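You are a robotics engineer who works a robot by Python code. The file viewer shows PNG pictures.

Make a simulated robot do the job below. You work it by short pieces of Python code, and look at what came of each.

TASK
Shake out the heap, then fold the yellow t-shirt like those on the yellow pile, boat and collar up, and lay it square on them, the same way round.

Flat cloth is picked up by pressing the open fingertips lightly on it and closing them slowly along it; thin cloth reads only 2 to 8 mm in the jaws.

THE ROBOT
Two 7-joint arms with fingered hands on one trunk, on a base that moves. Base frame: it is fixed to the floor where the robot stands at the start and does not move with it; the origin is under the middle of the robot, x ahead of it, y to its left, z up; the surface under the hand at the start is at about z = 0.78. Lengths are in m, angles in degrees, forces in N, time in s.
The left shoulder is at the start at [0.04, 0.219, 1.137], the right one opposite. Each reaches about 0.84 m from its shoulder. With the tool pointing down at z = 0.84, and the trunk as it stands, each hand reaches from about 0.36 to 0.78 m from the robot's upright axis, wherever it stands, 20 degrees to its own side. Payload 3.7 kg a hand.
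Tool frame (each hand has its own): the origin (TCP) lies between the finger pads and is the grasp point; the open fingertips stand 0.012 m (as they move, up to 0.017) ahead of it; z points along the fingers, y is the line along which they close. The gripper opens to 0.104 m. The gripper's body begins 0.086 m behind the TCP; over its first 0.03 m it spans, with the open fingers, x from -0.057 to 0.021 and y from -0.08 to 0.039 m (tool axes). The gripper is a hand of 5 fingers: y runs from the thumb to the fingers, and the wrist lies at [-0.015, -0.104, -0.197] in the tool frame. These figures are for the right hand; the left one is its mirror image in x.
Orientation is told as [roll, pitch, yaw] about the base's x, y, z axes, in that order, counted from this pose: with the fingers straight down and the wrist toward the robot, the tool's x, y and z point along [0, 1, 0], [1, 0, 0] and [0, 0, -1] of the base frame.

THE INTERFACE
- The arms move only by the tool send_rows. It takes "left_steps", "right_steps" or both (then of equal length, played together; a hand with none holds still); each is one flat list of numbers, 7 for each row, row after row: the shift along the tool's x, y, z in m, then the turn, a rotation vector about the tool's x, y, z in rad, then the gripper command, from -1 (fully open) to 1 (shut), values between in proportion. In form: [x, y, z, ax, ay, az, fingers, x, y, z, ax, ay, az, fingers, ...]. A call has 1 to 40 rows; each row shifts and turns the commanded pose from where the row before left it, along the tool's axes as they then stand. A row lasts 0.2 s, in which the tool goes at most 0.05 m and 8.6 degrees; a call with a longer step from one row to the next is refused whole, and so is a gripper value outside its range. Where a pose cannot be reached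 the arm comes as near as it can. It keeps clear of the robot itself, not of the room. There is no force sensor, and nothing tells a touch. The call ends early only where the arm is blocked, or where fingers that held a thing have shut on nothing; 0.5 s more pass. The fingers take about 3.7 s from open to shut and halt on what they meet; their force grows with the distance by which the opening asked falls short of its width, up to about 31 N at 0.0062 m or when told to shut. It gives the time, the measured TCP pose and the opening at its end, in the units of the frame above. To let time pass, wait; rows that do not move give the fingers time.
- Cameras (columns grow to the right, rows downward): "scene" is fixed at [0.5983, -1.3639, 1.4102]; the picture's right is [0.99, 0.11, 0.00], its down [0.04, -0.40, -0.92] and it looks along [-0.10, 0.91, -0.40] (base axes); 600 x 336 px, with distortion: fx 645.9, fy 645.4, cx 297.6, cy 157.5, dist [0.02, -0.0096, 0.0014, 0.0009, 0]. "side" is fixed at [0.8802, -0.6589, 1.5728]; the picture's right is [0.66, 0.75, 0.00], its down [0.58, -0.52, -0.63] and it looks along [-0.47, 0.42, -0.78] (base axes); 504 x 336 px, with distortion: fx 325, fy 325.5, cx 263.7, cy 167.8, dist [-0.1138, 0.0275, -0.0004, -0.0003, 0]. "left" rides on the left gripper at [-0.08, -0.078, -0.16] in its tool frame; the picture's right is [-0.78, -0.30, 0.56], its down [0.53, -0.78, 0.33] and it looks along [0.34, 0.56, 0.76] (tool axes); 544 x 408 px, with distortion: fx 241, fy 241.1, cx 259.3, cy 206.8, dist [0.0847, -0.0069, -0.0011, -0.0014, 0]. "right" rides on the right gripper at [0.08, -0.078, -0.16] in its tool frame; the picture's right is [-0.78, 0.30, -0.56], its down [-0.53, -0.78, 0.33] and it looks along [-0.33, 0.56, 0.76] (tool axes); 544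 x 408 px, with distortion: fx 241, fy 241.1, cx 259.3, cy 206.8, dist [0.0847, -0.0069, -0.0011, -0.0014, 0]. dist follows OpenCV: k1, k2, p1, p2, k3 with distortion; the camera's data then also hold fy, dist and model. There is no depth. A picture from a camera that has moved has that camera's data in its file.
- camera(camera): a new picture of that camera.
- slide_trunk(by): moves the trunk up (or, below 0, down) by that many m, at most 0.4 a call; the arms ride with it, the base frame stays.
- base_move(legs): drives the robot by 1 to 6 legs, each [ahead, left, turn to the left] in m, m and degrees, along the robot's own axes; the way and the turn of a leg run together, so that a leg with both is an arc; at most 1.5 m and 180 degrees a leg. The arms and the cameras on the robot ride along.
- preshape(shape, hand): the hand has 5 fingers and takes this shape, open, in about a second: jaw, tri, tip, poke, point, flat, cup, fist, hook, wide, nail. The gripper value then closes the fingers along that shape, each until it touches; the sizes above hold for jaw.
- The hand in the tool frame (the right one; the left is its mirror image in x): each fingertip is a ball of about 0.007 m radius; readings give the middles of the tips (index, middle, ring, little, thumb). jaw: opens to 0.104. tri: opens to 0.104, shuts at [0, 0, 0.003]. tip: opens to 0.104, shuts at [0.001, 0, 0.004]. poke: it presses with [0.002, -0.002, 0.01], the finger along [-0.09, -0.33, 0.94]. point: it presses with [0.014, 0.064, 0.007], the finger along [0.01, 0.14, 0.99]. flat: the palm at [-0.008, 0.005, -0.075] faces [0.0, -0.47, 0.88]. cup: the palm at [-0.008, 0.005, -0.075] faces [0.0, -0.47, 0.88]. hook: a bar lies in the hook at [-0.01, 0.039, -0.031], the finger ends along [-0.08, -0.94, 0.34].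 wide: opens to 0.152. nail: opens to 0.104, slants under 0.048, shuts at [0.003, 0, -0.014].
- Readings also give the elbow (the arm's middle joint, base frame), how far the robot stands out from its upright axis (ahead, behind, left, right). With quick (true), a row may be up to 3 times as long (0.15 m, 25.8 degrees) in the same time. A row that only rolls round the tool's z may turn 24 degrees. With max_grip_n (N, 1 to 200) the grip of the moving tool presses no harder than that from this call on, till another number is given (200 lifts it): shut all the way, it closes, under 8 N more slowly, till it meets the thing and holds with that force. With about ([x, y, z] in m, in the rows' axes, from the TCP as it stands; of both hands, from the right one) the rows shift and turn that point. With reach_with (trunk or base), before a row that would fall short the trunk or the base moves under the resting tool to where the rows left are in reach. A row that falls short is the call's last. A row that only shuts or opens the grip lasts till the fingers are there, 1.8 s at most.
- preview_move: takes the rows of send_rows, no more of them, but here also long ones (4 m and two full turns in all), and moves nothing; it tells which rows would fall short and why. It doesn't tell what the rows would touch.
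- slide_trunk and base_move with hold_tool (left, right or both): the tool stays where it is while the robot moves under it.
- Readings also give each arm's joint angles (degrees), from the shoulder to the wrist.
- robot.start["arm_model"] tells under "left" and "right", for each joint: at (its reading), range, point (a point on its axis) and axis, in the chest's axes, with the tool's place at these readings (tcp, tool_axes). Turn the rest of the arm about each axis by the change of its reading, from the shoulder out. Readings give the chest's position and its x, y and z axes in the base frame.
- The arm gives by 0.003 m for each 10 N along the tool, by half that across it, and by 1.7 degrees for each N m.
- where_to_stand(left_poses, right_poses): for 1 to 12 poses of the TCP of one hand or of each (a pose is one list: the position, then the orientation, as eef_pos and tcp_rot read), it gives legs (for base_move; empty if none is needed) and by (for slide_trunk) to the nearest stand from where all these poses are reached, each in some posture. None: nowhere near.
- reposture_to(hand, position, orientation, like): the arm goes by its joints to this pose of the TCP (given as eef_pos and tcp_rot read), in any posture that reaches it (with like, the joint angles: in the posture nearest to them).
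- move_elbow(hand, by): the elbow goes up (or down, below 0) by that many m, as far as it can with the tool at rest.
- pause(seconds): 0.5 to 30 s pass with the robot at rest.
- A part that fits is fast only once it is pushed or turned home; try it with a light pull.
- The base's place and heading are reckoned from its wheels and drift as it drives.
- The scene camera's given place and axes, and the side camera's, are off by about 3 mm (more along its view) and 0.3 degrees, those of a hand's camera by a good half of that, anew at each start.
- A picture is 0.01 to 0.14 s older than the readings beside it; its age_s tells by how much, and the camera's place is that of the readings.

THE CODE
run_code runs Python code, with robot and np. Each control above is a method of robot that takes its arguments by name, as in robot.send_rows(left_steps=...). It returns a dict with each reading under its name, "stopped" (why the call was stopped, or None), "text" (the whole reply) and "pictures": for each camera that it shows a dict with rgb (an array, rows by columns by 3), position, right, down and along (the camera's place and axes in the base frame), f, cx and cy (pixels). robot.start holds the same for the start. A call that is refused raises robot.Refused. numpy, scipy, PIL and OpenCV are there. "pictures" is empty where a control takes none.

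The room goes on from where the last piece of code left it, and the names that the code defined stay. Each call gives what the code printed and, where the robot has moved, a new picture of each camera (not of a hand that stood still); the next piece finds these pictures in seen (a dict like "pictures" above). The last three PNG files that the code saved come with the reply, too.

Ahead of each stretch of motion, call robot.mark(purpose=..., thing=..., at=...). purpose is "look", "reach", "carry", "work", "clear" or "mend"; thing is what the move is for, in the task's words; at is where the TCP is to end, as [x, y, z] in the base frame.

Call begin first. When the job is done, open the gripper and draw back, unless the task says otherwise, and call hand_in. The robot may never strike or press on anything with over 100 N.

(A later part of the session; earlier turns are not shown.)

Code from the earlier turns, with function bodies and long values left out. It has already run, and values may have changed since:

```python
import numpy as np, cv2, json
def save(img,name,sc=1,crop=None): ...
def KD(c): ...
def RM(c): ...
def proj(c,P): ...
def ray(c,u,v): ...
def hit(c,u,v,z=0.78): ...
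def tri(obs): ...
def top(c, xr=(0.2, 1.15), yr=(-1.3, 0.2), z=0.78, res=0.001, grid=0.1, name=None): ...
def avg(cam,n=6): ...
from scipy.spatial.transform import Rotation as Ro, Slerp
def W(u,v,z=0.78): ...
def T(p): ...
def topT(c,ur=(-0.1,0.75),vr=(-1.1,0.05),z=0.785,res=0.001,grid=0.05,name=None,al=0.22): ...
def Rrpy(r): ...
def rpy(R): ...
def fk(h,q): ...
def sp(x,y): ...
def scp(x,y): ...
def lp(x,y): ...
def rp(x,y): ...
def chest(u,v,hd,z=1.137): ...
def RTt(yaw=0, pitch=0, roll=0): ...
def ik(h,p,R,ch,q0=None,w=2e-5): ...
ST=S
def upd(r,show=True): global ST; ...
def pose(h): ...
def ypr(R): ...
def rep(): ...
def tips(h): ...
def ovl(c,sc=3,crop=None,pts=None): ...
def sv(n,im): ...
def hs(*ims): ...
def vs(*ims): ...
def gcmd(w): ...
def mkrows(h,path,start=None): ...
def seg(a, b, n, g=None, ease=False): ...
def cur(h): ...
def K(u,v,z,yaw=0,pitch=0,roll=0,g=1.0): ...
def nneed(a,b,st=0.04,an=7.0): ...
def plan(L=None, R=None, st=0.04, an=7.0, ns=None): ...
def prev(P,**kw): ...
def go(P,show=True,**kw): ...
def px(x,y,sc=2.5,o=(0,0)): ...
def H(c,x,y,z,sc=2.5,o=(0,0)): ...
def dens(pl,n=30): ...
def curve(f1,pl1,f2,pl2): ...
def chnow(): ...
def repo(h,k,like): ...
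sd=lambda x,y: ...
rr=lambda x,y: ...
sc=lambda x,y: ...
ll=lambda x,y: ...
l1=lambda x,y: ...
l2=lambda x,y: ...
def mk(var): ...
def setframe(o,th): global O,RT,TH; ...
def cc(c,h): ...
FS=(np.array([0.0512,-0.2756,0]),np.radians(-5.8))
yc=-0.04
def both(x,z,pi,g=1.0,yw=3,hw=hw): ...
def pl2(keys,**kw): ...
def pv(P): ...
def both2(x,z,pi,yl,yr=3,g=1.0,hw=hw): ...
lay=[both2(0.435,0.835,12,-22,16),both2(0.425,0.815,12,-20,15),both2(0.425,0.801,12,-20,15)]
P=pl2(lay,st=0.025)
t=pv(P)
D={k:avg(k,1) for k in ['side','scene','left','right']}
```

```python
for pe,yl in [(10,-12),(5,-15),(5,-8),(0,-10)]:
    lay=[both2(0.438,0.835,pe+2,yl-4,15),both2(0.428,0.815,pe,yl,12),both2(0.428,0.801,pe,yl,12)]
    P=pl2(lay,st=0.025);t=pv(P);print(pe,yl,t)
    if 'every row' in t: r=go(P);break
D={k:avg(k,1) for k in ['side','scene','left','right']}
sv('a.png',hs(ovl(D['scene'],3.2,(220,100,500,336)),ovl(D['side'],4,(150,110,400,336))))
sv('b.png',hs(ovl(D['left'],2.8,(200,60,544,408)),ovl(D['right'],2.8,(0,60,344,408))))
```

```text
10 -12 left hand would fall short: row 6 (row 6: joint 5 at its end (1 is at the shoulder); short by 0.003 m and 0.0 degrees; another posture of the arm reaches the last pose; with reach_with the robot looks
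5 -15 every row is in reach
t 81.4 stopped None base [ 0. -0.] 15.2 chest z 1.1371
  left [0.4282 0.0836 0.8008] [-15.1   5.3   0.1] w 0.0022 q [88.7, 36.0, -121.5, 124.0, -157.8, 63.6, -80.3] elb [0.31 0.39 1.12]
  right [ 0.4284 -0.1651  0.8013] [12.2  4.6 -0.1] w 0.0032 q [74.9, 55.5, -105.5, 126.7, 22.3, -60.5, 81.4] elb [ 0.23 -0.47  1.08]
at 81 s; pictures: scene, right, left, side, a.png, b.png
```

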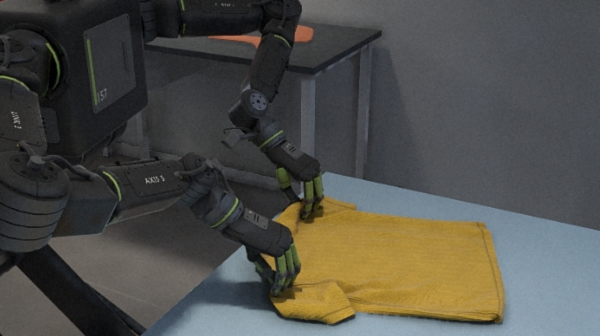

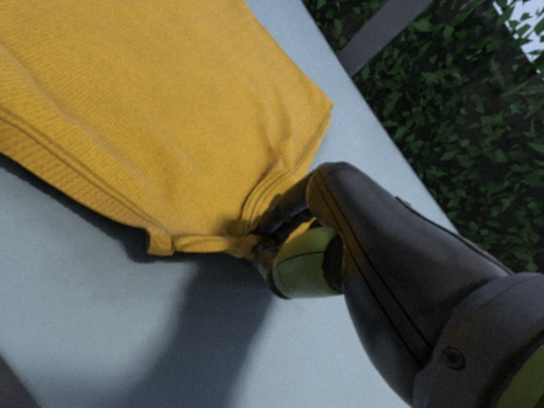

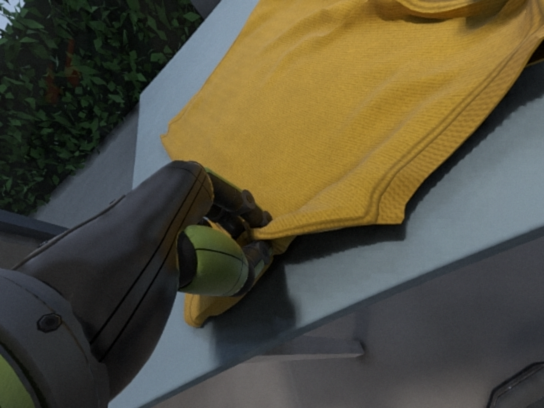

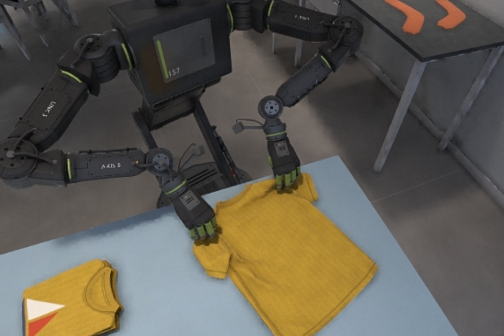

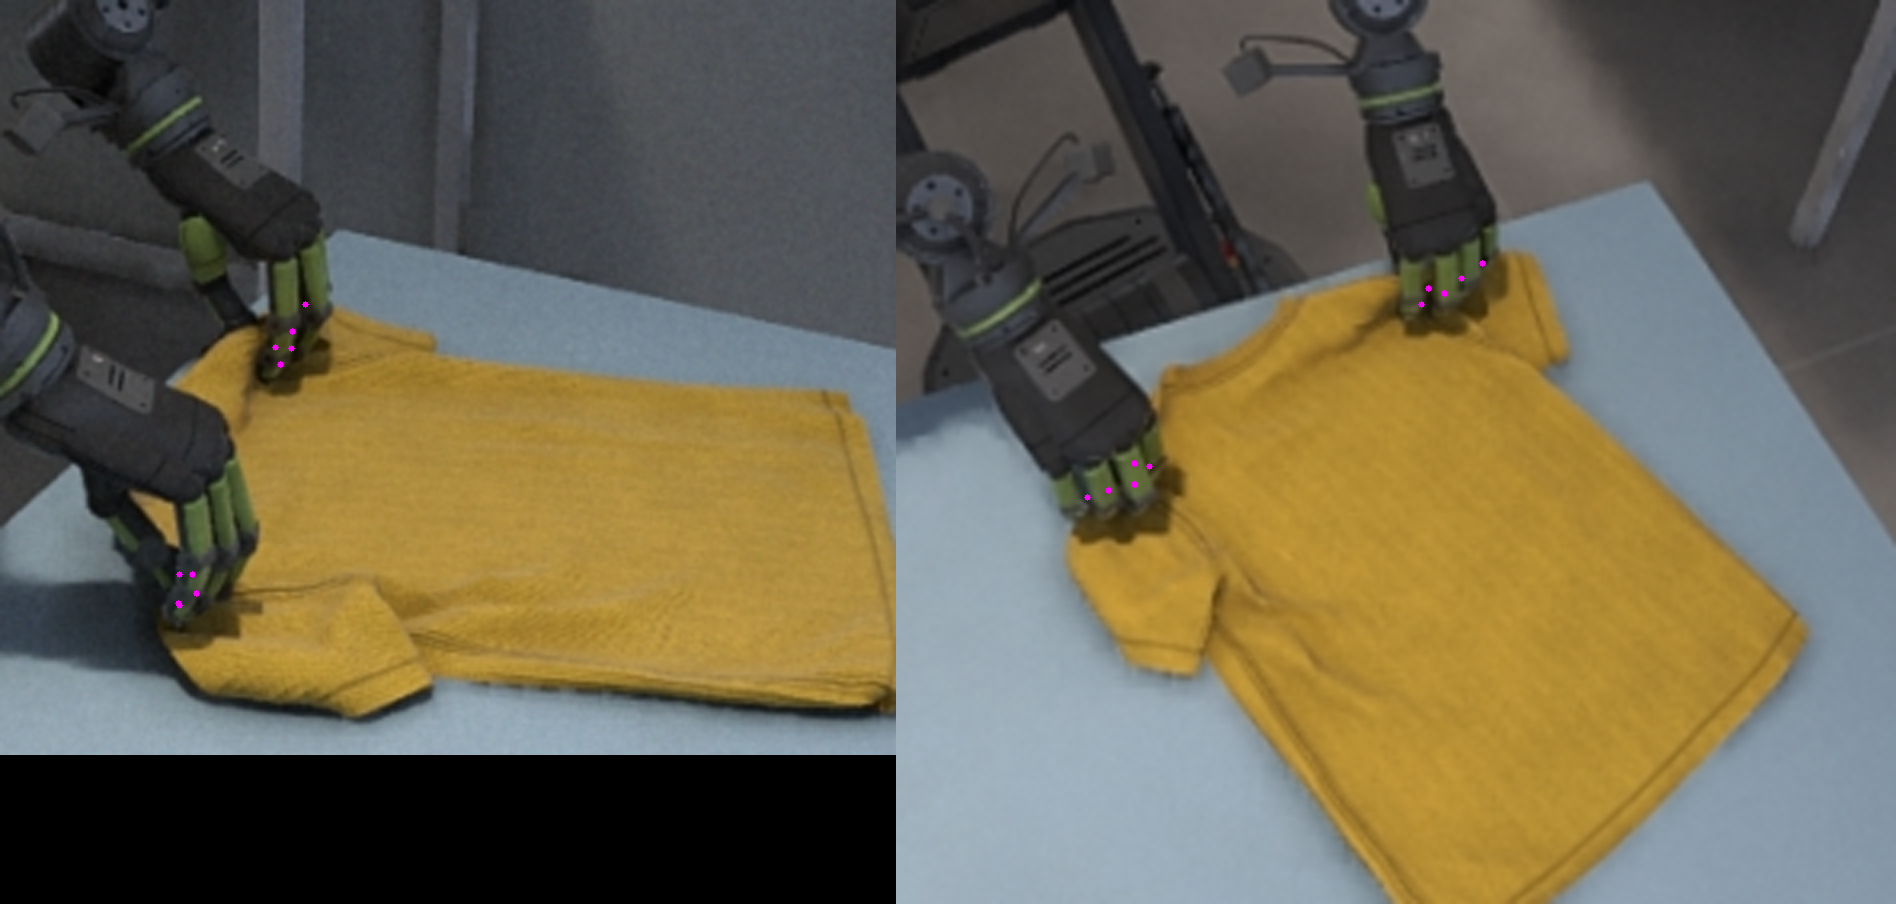

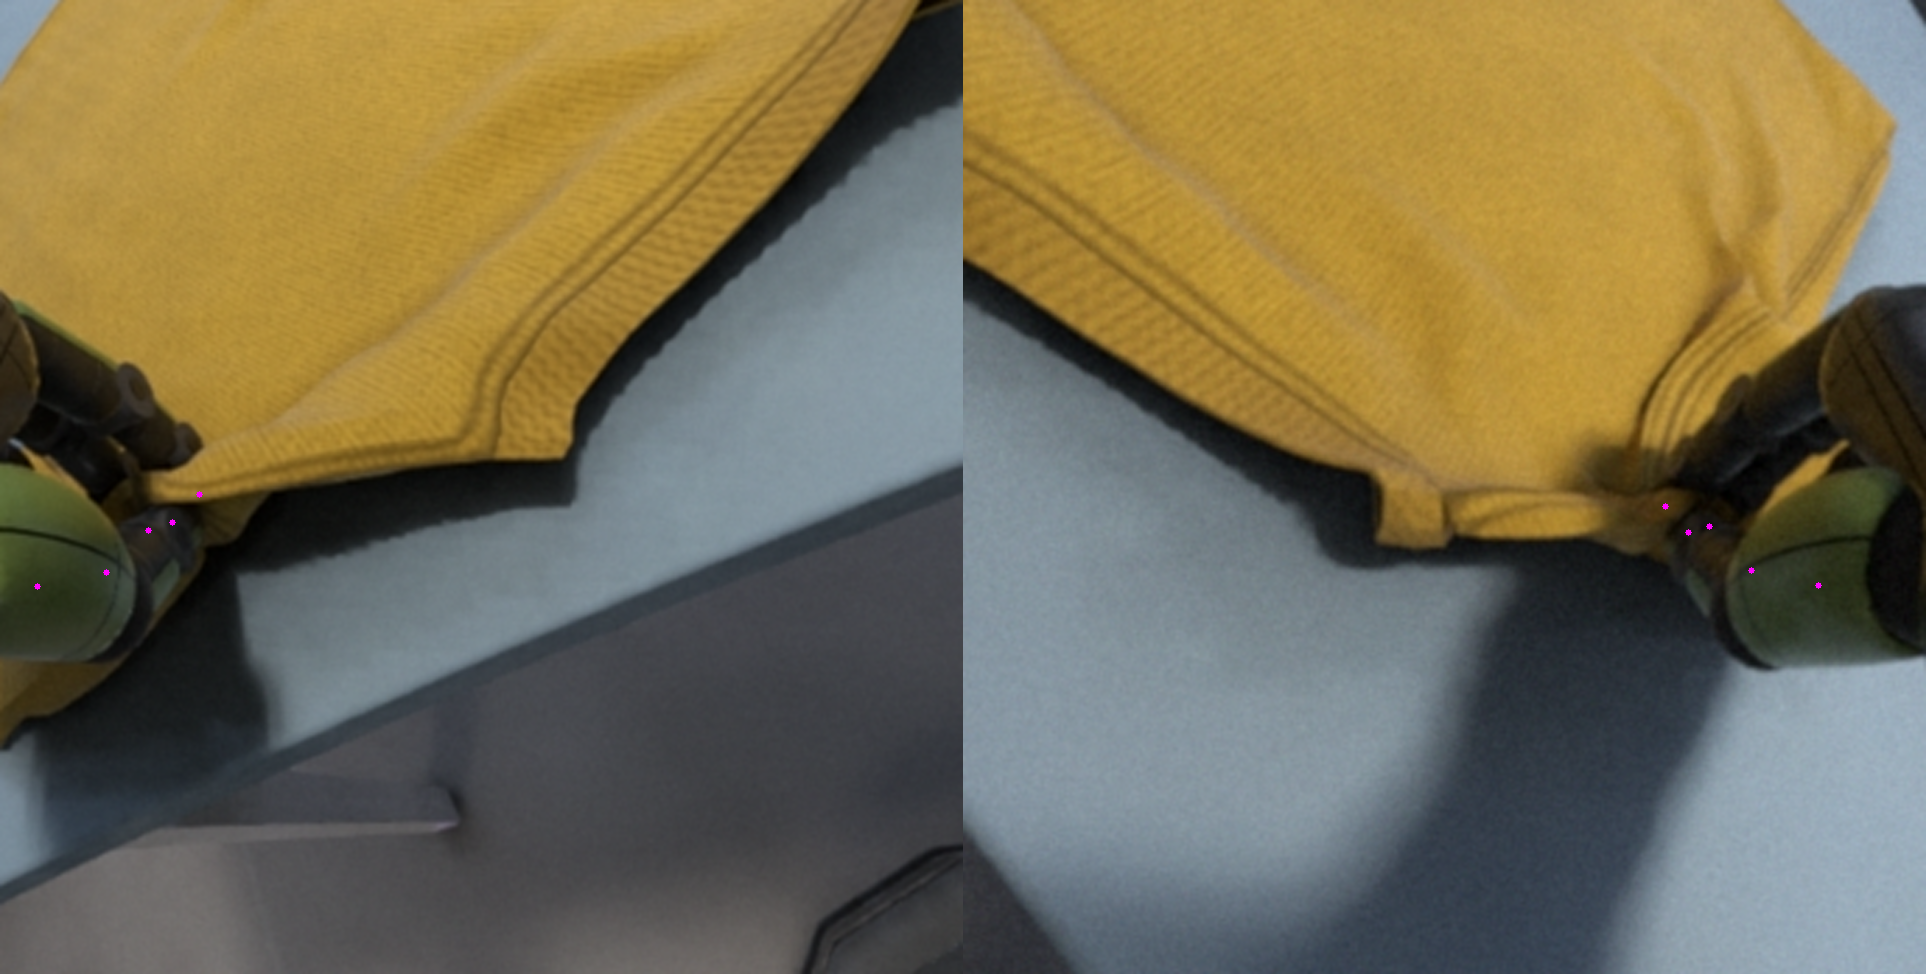

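```python
g=gcmd(0.04)
robot.mark(purpose='clear',thing='yellow t-shirt',at=W(0.42,yc,0.87).tolist())
P=pl2([both2(0.428,0.803,5,-15,12,g),both2(0.42,0.83,5,-15,12,g),both2(0.43,0.88,5,-15,12,g)],ns=[2,2,2])
# open first, fingers need about 1.4 s
r=go(pl2([both2(0.428,0.801,5,-15,12,g)],ns=[1]),False)
print(ST['left_gripper_width'],ST['right_gripper_width'])
r=go(pl2([both2(0.421,0.83,5,-15,12,g),both2(0.425,0.89,5,-15,12,g)],ns=[2,2]))
D={k:avg(k,2) for k in ['side','scene','left','right']}
kw=dict(ur=(0.33,0.87),vr=(-0.31,0.23),z=0.785,res=0.0006)
sv('a.png',hs(topT(D['side'],**kw),topT(D['scene'],**kw)))
sv('b.png',hs(topT(cc(D['left'],'left'),**kw),topT(cc(D['right'],'right'),**kw)))
```

```text
0.0221 0.0224
t 83.4 stopped None base [ 0. -0.] 15.2 chest z 1.1407
  left [0.425  0.0836 0.8899] [-15.    4.8  -0.2] w 0.0403 q [101.5, 38.8, -116.9, 130.8, -141.5, 65.4, -85.6] elb [0.3  0.4  1.18]
  right [ 0.4248 -0.1639  0.8899] [11.7  5.1 -0.2] w 0.0397 q [84.5, 58.5, -98.7, 134.2, 37.4, -67.8, 75.9] elb [ 0.22 -0.48  1.12]
at 83 s; pictures: scene, right, left, side, a.png, b.png
```

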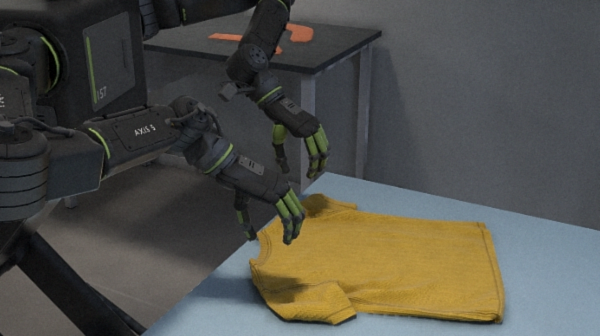

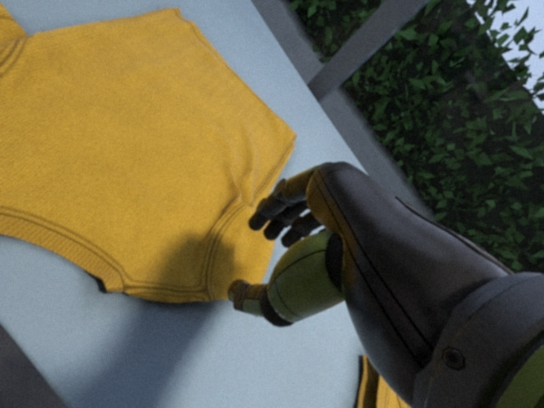

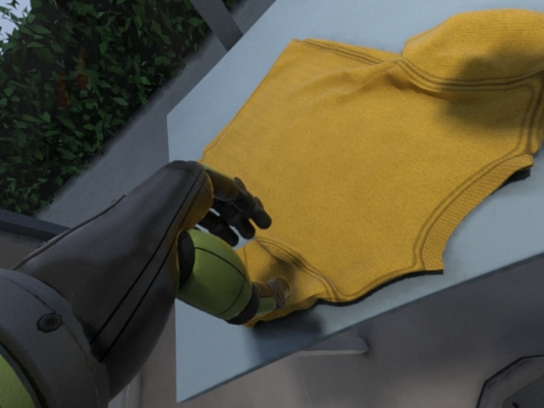

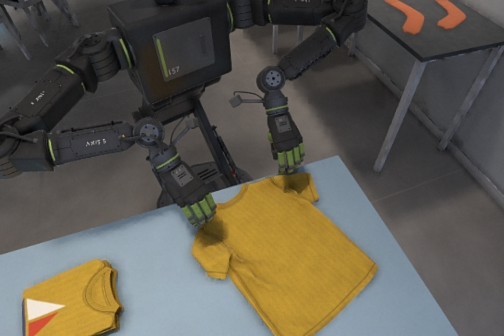

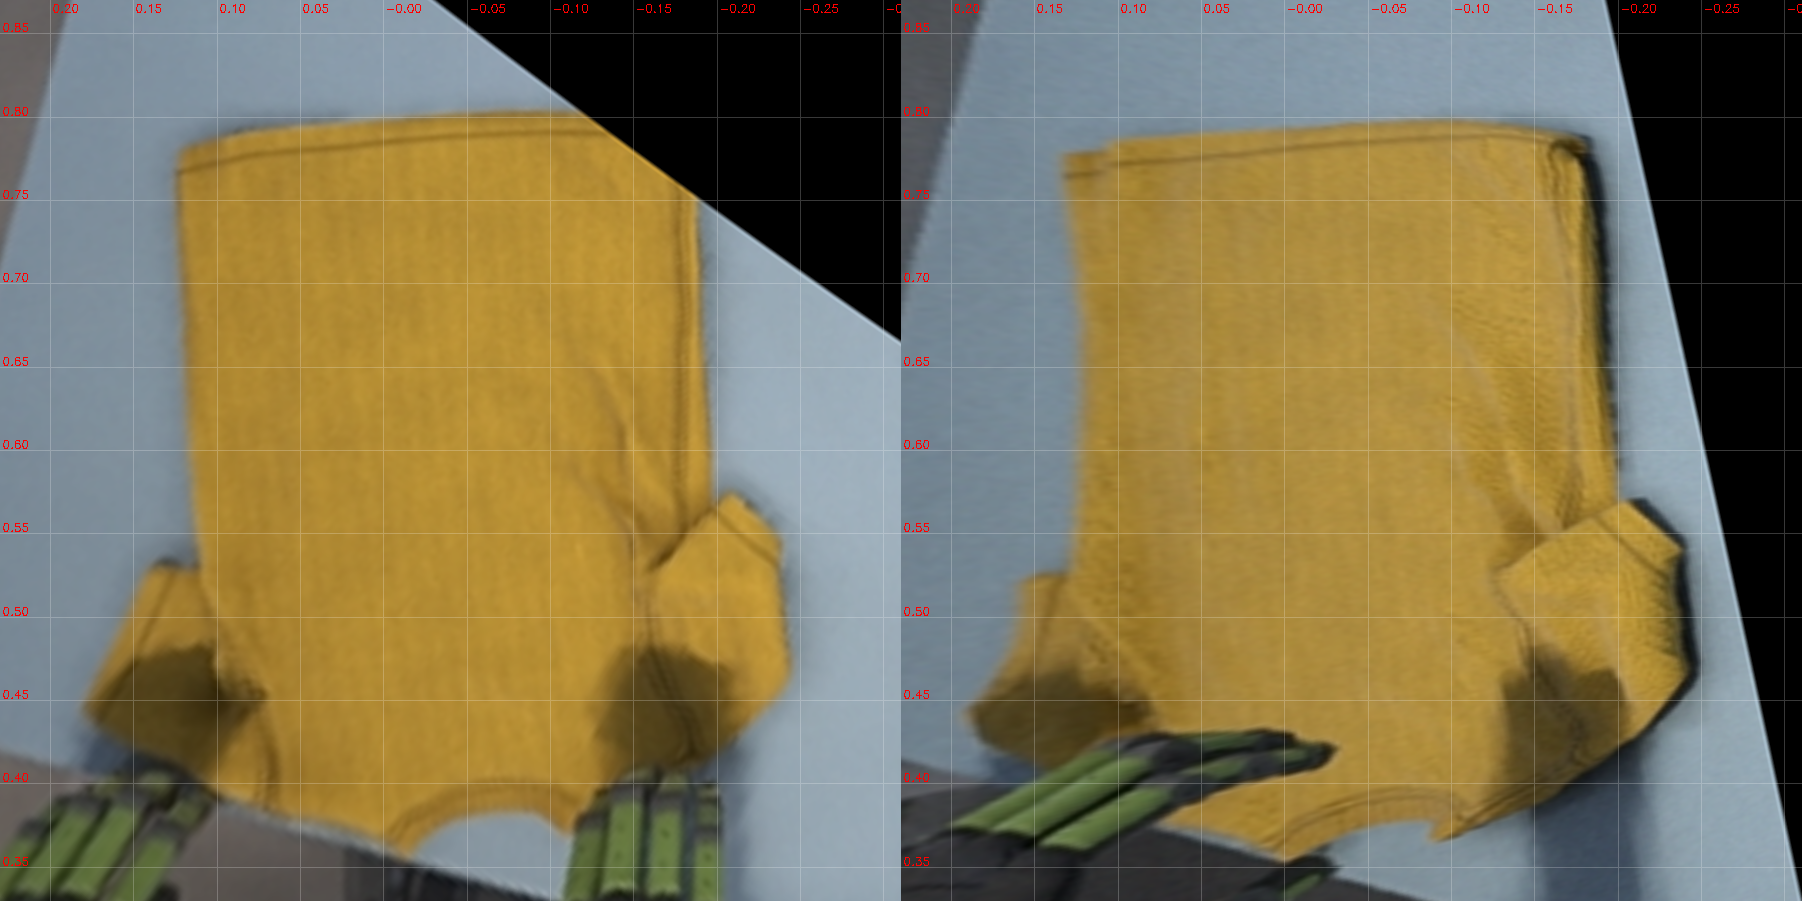

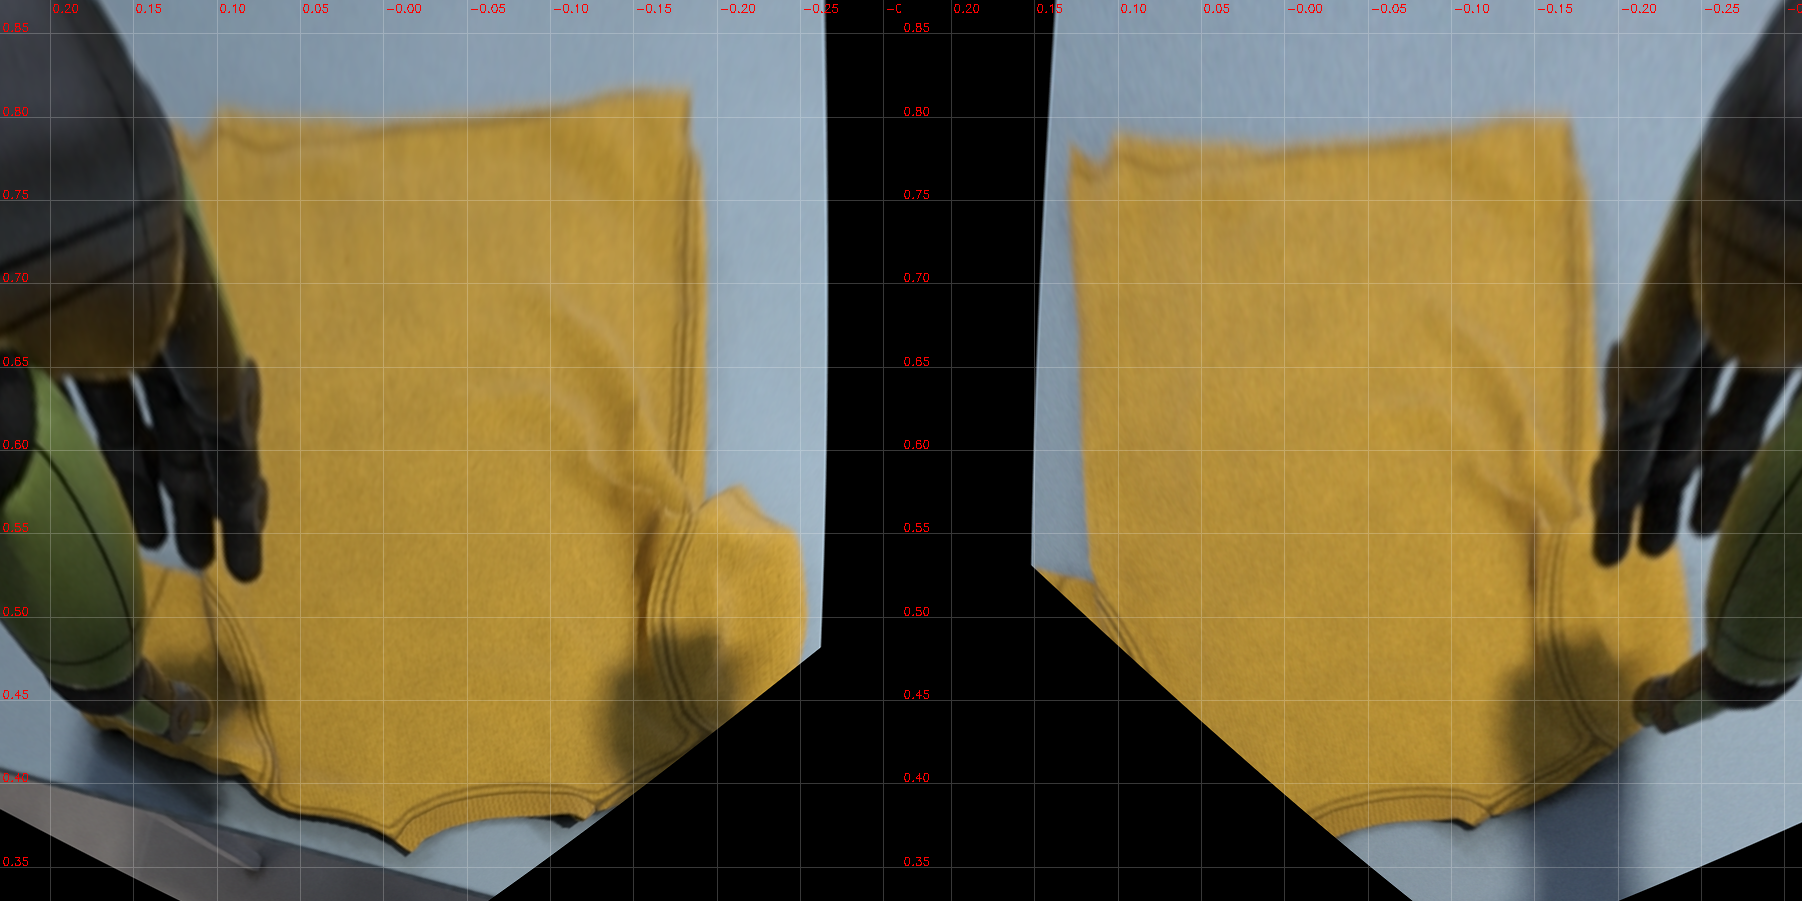

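```python
o=W(0.04,-0.093+0.04*np.tan(np.radians(4.7)),0); FA=(o.copy(),FS[1]+np.radians(4.7)); setframe(*FA); print(FA); rep()
kw=dict(ur=(0.29,0.83),vr=(-0.27,0.27),z=0.785,res=0.0006)
sv('a.png',hs(topT(D['side'],**kw),topT(cc(D['left'],'left'),**kw)))
ch=chest(0,0,0)
QN={h:np.array([70,35,-70,80,50,-60,20.]) for h in ['left','right']}
for h,k in [('right',K(0.43,0.215,0.79,65)),('right',K(0.43,-0.03,0.8,70,20)),('left',K(0.70,0.145,0.79,-60,0,8)),('left',K(0.70,0.145,0.79,-75,0,12)),('left',K(0.70,0.04,0.8,-60,0,12)),
            ('left',K(0.44,-0.18,0.79,-70)),('right',K(0.70,-0.145,0.79,60,0,-8)),('right',K(0.36,-0.07,0.79,45)),('right',K(0.73,-0.07,0.81,45,10))]:
    q,e,pts=ik(h,k[0],k[1],ch);print(h,T(k[0]).round(2),q.round(),round(e,4),'elbow',T(pts[3]).round(2),'wrist',T(pts[5]).round(2))
# swing of the left hand if the wrist is turned round
HP=np.array([[0,0,0.012],[0.03,0.045,0],[0,-0.04,0],[-0.08,-0.078,-0.16],[0.057,0.04,-0.09],[-0.02,-0.08,-0.09],[0.015,-0.104,-0.197]])
def sweep(h,q0,q1,ch,n=11):
    for s in np.linspace(0,1,n):
        p,R,pts=fk(h,q0+(q1-q0)*s); Pp=(HP*([1,1,1] if h=='left' else [-1,1,1]))@R.T+p
        print(round(s,1),T(ch[1]@p+ch[0]).round(2),'lowest',(Pp@ch[1].T+ch[0])[:,2].min().round(3))
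k=K(0.68,0.15,0.90,-60,0,8);q1=ik('left',k[0],k[1],ch)[0];print(q1.round())
sweep('left',np.array(ST['left_joint angles']),q1,ch)
```

```text
(array([ 0.08192933, -0.36889439,  0.        ]), np.float64(-0.019198621771937624))
t 83.4 stopped None base [-0.032  0.092] 15.2 chest z 1.1407
  left [0.3979 0.1412 0.8899] [-19.7   4.8  -0.2] w 0.0403 q [101.5, 38.8, -116.9, 130.8, -141.5, 65.4, -85.6] elb [0.3  0.47 1.18]
  right [ 0.3775 -0.1055  0.8899] [ 7.   5.1 -0.2] w 0.0397 q [84.5, 58.5, -98.7, 134.2, 37.4, -67.8, 75.9] elb [ 0.15 -0.4   1.12]
right [0.43 0.22 0.79] [ 61.  -5. -82.  74.  51. -56.  14.] 0.0 elbow [ 0.32 -0.17  0.99] wrist [0.4  0.11 0.99]
right [ 0.43 -0.03  0.8 ] [ 48.  45. -72. 107.  79. -30. -24.] 0.0 elbow [ 0.22 -0.43  0.98] wrist [ 0.39 -0.19  0.95]
left [0.7  0.14 0.79] [ 73.   3. -46.   8.  78. -55. -74.] 0.0033 elbow [0.35 0.23 1.06] wrist [0.63 0.23 0.99]
left [0.7  0.14 0.79] [ 73.   4. -44.   8.  81. -59. -91.] 0.011 elbow [0.35 0.23 1.06] wrist [0.63 0.24 0.99]
left [0.7  0.04 0.8 ] [ 73.  -5. -52.  12.  73. -49. -60.] 0.0004 elbow [0.34 0.18 1.06] wrist [0.62 0.12 1.  ]
left [ 0.44 -0.18  0.79] [ 61.  -0. -81.  76.  57. -55.   4.] 0.0 elbow [0.32 0.2  0.99] wrist [ 0.42 -0.08  0.99]
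right [ 0.7  -0.15  0.79] [ 73.   4. -45.   8.  78. -55. -74.] 0.0036 elbow [ 0.35 -0.22  1.06] wrist [ 0.63 -0.23  0.99]
right [ 0.36 -0.07  0.79] [ 48.  47. -77. 128.  36. -61.  37.] 0.0 elbow [ 0.21 -0.44  0.99] wrist [ 0.3  -0.15  0.99]
right [ 0.73 -0.07  0.81] [ 73.  -1. -42.   8.  80. -44. -58.] 0.0098 elbow [ 0.35 -0.2   1.06] wrist [ 0.63 -0.18  0.99]
[ 74.  19. -56.  45.  79. -66. -47.]
0.0 [0.42 0.09 0.89] lowest 0.876
0.1 [0.4  0.03 0.89] lowest 0.87
0.2 [ 0.41 -0.04  0.94] lowest 0.898
0.3 [ 0.44 -0.1   1.02] lowest 0.969
0.4 [ 0.52 -0.11  1.12] lowest 1.028
0.5 [ 0.62 -0.06  1.19] lowest 1.095
0.6 [0.71 0.02 1.2 ] lowest 1.114
0.7 [0.78 0.12 1.15] lowest 1.068
0.8 [0.79 0.18 1.05] lowest 1.036
0.9 [0.75 0.19 0.96] lowest 0.947
1.0 [0.68 0.15 0.9 ] lowest 0.888
at 83 s; pictures: a.png
```

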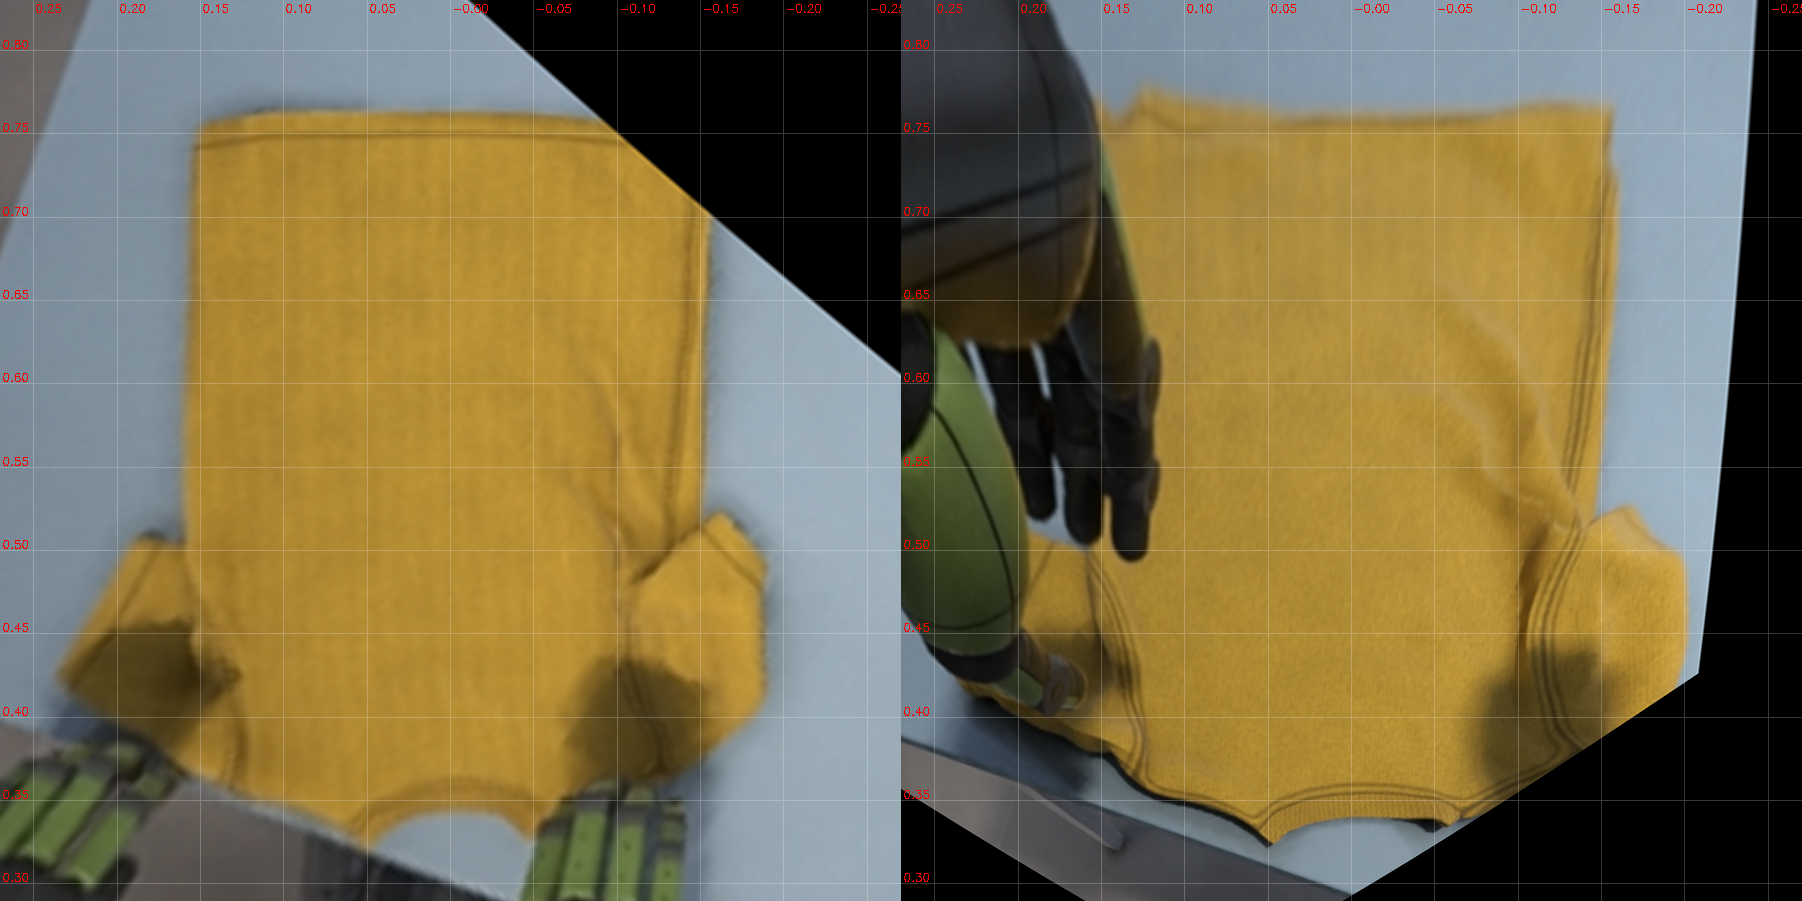

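```python
robot.mark(purpose='reach',thing='left side of the yellow t-shirt (hem corner and sleeve)',at=W(0.715,0.145,0.79).tolist())
r=upd(robot.base_move(legs=[[0.078,-0.089,4.7]]))
E={k:avg(k,2) for k in ['side','scene','left','right']}
kw=dict(ur=(0.29,0.83),vr=(-0.27,0.27),z=0.785,res=0.0006)
sv('a.png',hs(topT(E['side'],**kw),topT(E['scene'],**kw)))
sv('b.png',hs(topT(E['left'],**kw),topT(E['right'],**kw)))
```

```text
t 85.2 stopped None base [0.044 0.006] 19.5 chest z 1.1409
  left [0.4659 0.0857 0.8902] [-15.2   4.9   0. ] w 0.0403 q [101.6, 38.7, -116.9, 130.9, -141.5, 65.7, -85.6] elb [0.34 0.41 1.18]
  right [ 0.4652 -0.1615  0.8895] [11.6  5.1 -0.1] w 0.0397 q [84.4, 58.5, -98.7, 134.2, 37.3, -67.9, 76.0] elb [ 0.26 -0.48  1.12]
at 85 s; pictures: scene, right, left, side, a.png, b.png
```

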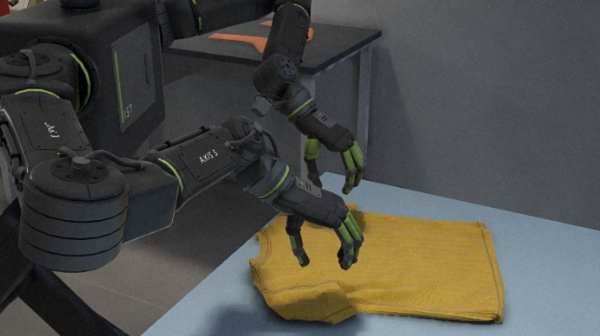

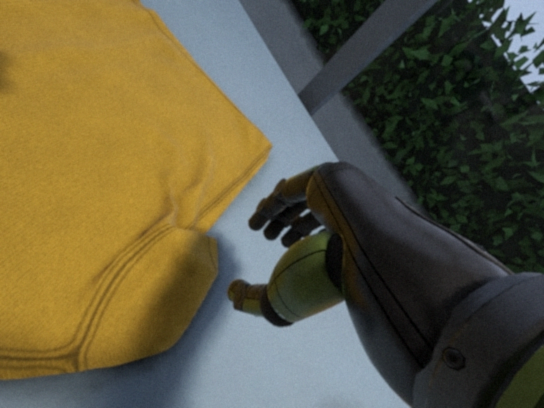

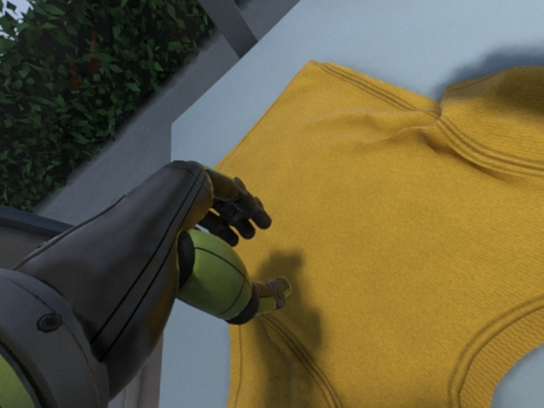

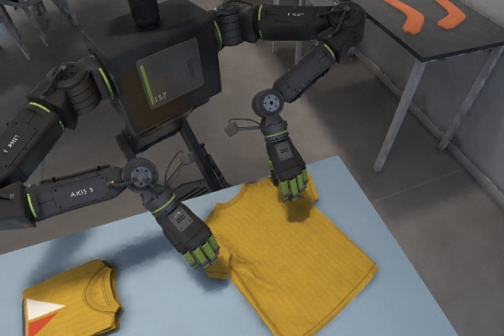

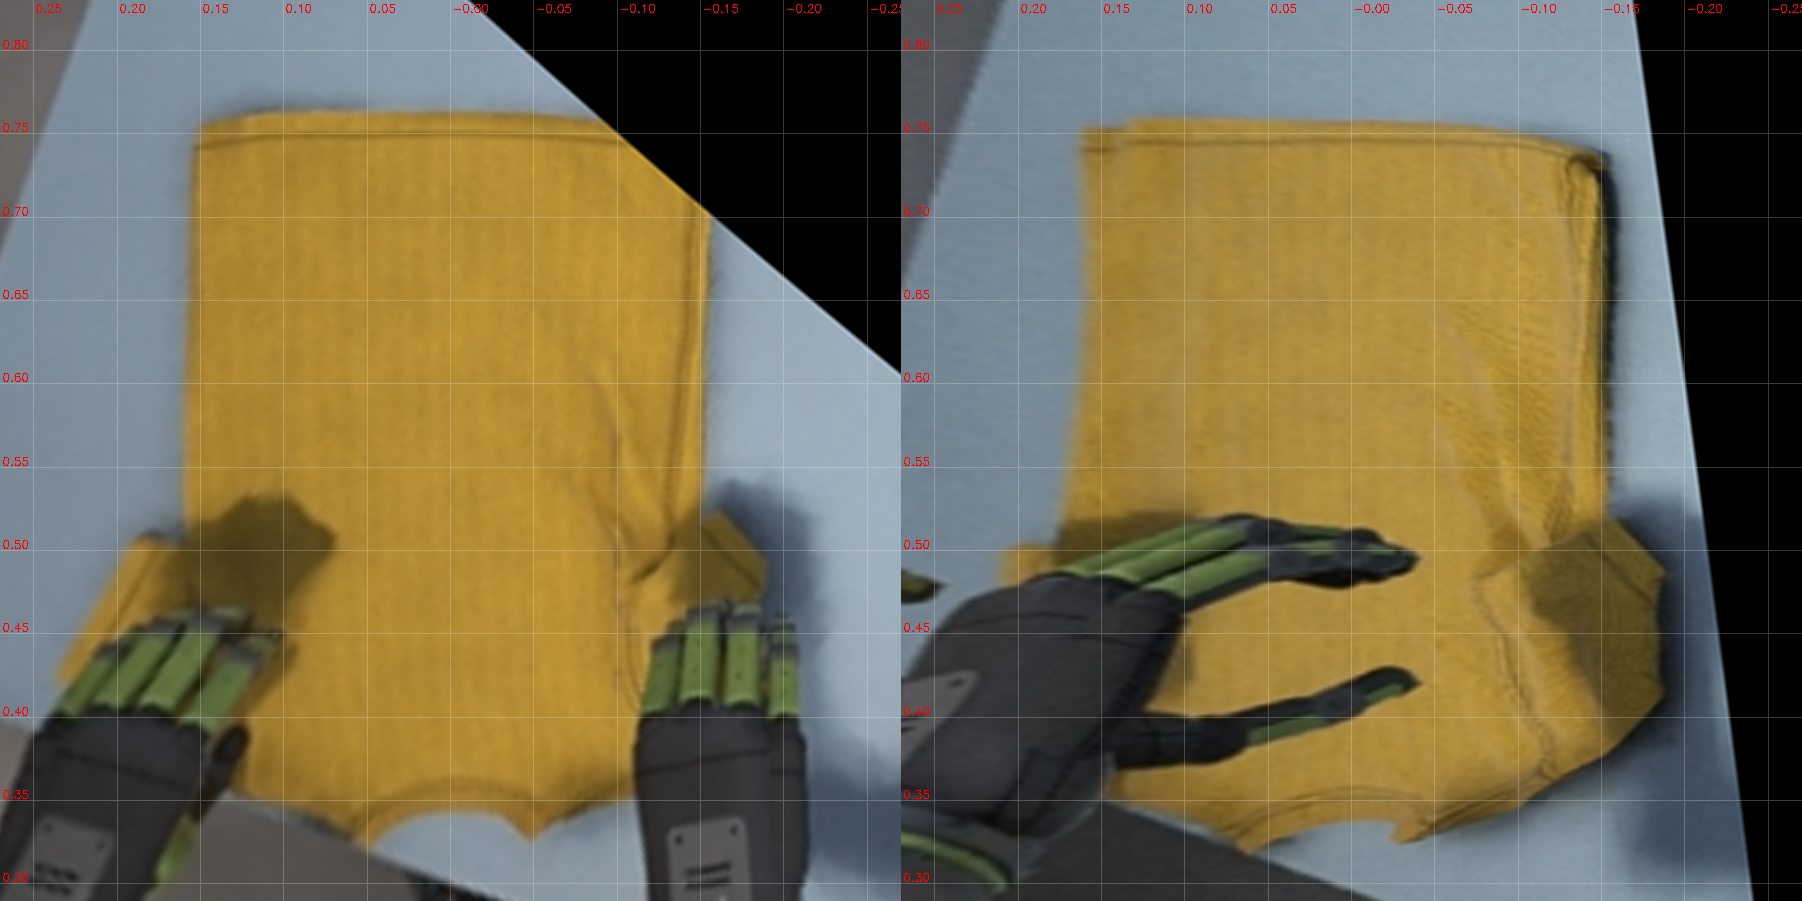

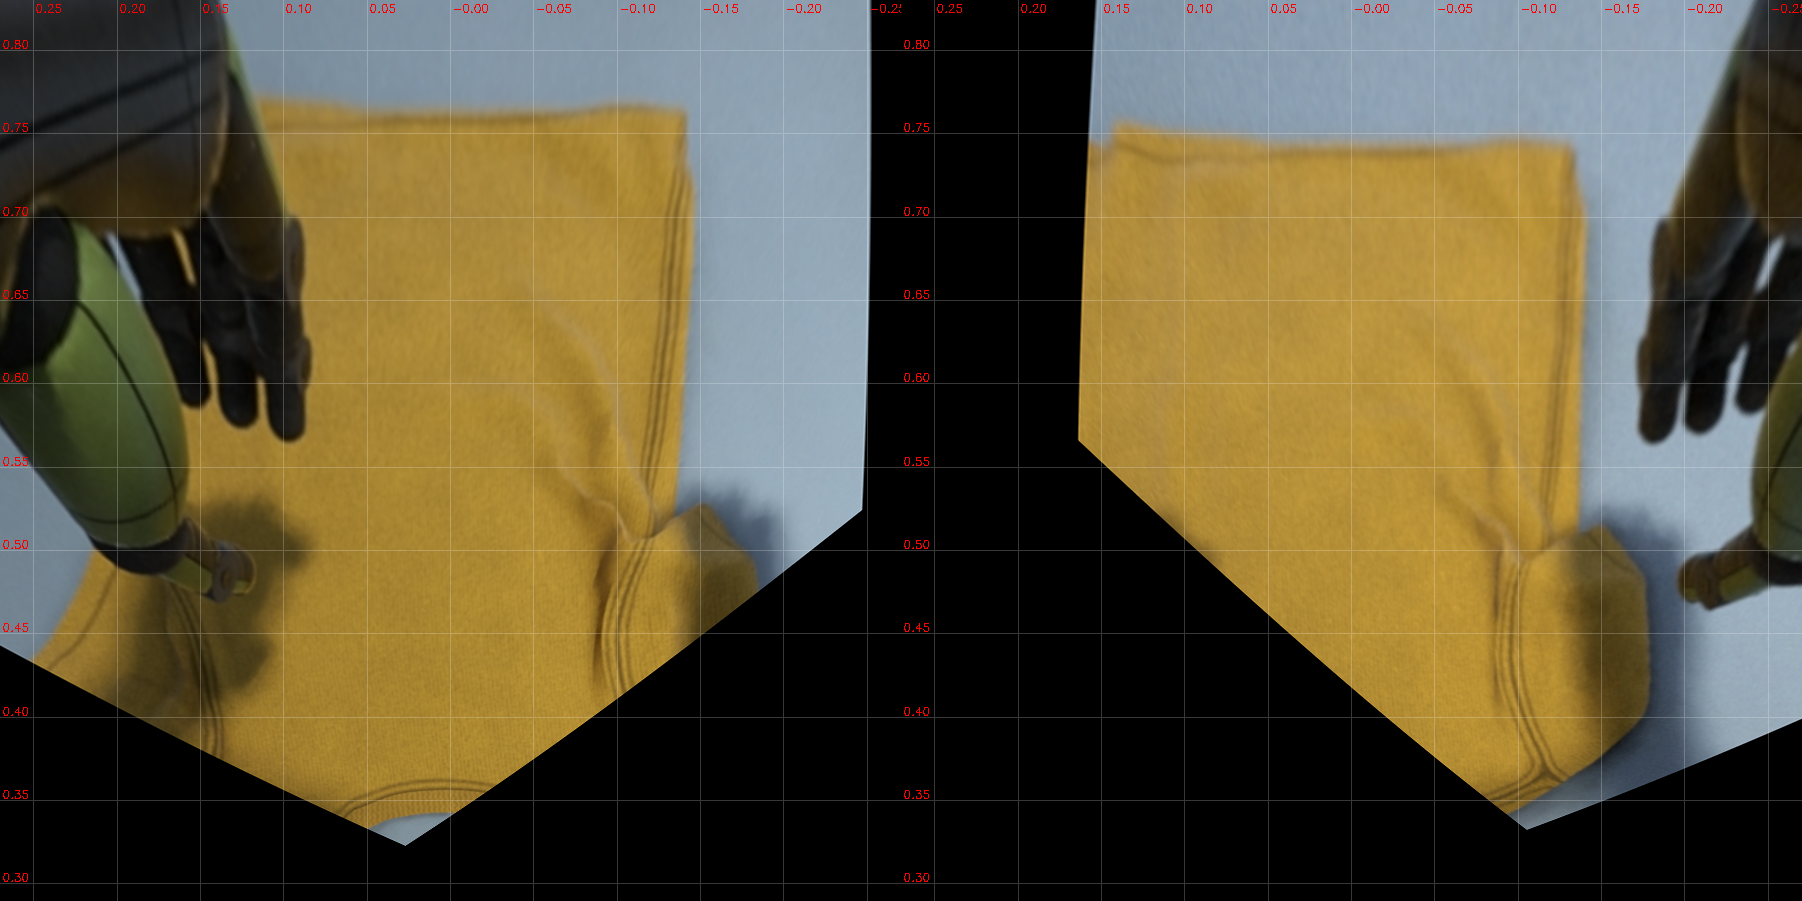

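```python
def chn():
    b=ST['robot x, y, heading']; return np.array([b[0],b[1],ST['chest position'][2]]),Ro.from_euler('z',b[2],degrees=True).as_matrix()
k=K(0.712,0.165,0.89,-65,0,5);q1=ik('left',k[0],k[1],chn())[0];print(q1.round())
try: r=repo('left',k,q1)
except robot.Refused as e: print(e)
```

```text
[ 73.  20. -52.  42.  82. -70. -55.]
t 91.1 stopped None base [0.044 0.006] 19.5 chest z 1.1402
  left [0.7126 0.1649 0.8901] [-65.    0.1   5.1] w 0.0403 q [72.6, 19.5, -50.8, 41.3, 80.9, -71.1, -55.7] elb [0.38 0.31 1.06]
  right [ 0.4653 -0.1612  0.8897] [11.6  5.1 -0.2] w 0.0397 q [84.5, 58.5, -98.7, 134.4, 37.3, -68.0, 76.0] elb [ 0.26 -0.48  1.12]
at 91 s; pictures: scene, left, side
```

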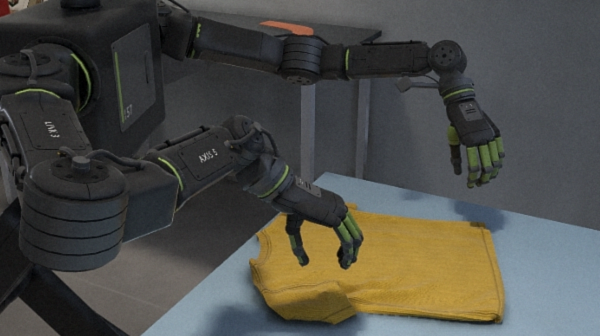

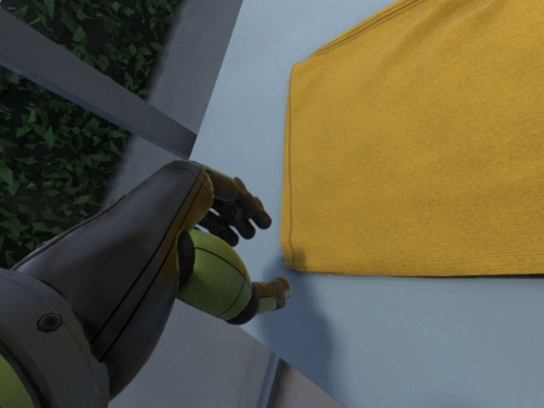

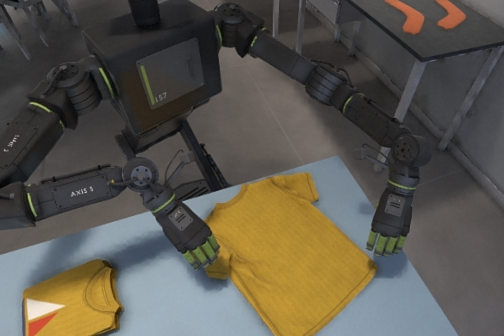

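```python
g=gcmd(0.045)
P=plan([K(0.714,0.165,0.87,-65,0,5,g),K(0.714,0.165,0.84,-65,0,5,g)],[K(0.44,0.10,0.87,50,0,0,g),K(0.435,0.228,0.84,65,0,0,g)],st=0.04)
t=pv(P);print(t)
if 'every row' in t: r=go(P)
E={k:avg(k,2) for k in ['side','scene','left','right']}
def mark(im,pts,ur,vr,res):
    for p in pts:
        q=T(p); cv2.circle(im,(int((vr[1]-q[1])/res),int((ur[1]-q[0])/res)),4,(255,0,255),-1)
    return im
def tv(h,c,cu,cv_,half=0.1,z=0.783,res=0.00025,grid=0.02):
    ur=(cu-half,cu+half);vr=(cv_-half,cv_+half)
    return mark(topT(c,ur=ur,vr=vr,z=z,res=res,grid=grid),tips(h) if h else [],ur,vr,res)
sv('a.png',hs(tv('left',E['left'],0.70,0.15),tv('right',E['right'],0.44,0.19)))
sv('b.png',hs(ovl(E['scene'],3,(220,60,540,336)),ovl(E['side'],3.5,(170,90,440,336))))
```

```text
every row is in reach
t 94.3 stopped None base [0.044 0.006] 19.5 chest z 1.1408
  left [0.7137 0.1656 0.8393] [-64.9   0.2   5. ] w 0.0438 q [69.0, 17.4, -50.3, 36.5, 80.6, -66.7, -60.7] elb [0.37 0.3  1.04]
  right [0.4353 0.2293 0.84  ] [64.8  0.1  0.1] w 0.0435 q [77.3, -5.8, -95.6, 84.0, 58.2, -51.8, 33.6] elb [ 0.39 -0.16  1.07]
at 94 s; pictures: scene, right, left, side, a.png, b.png
```

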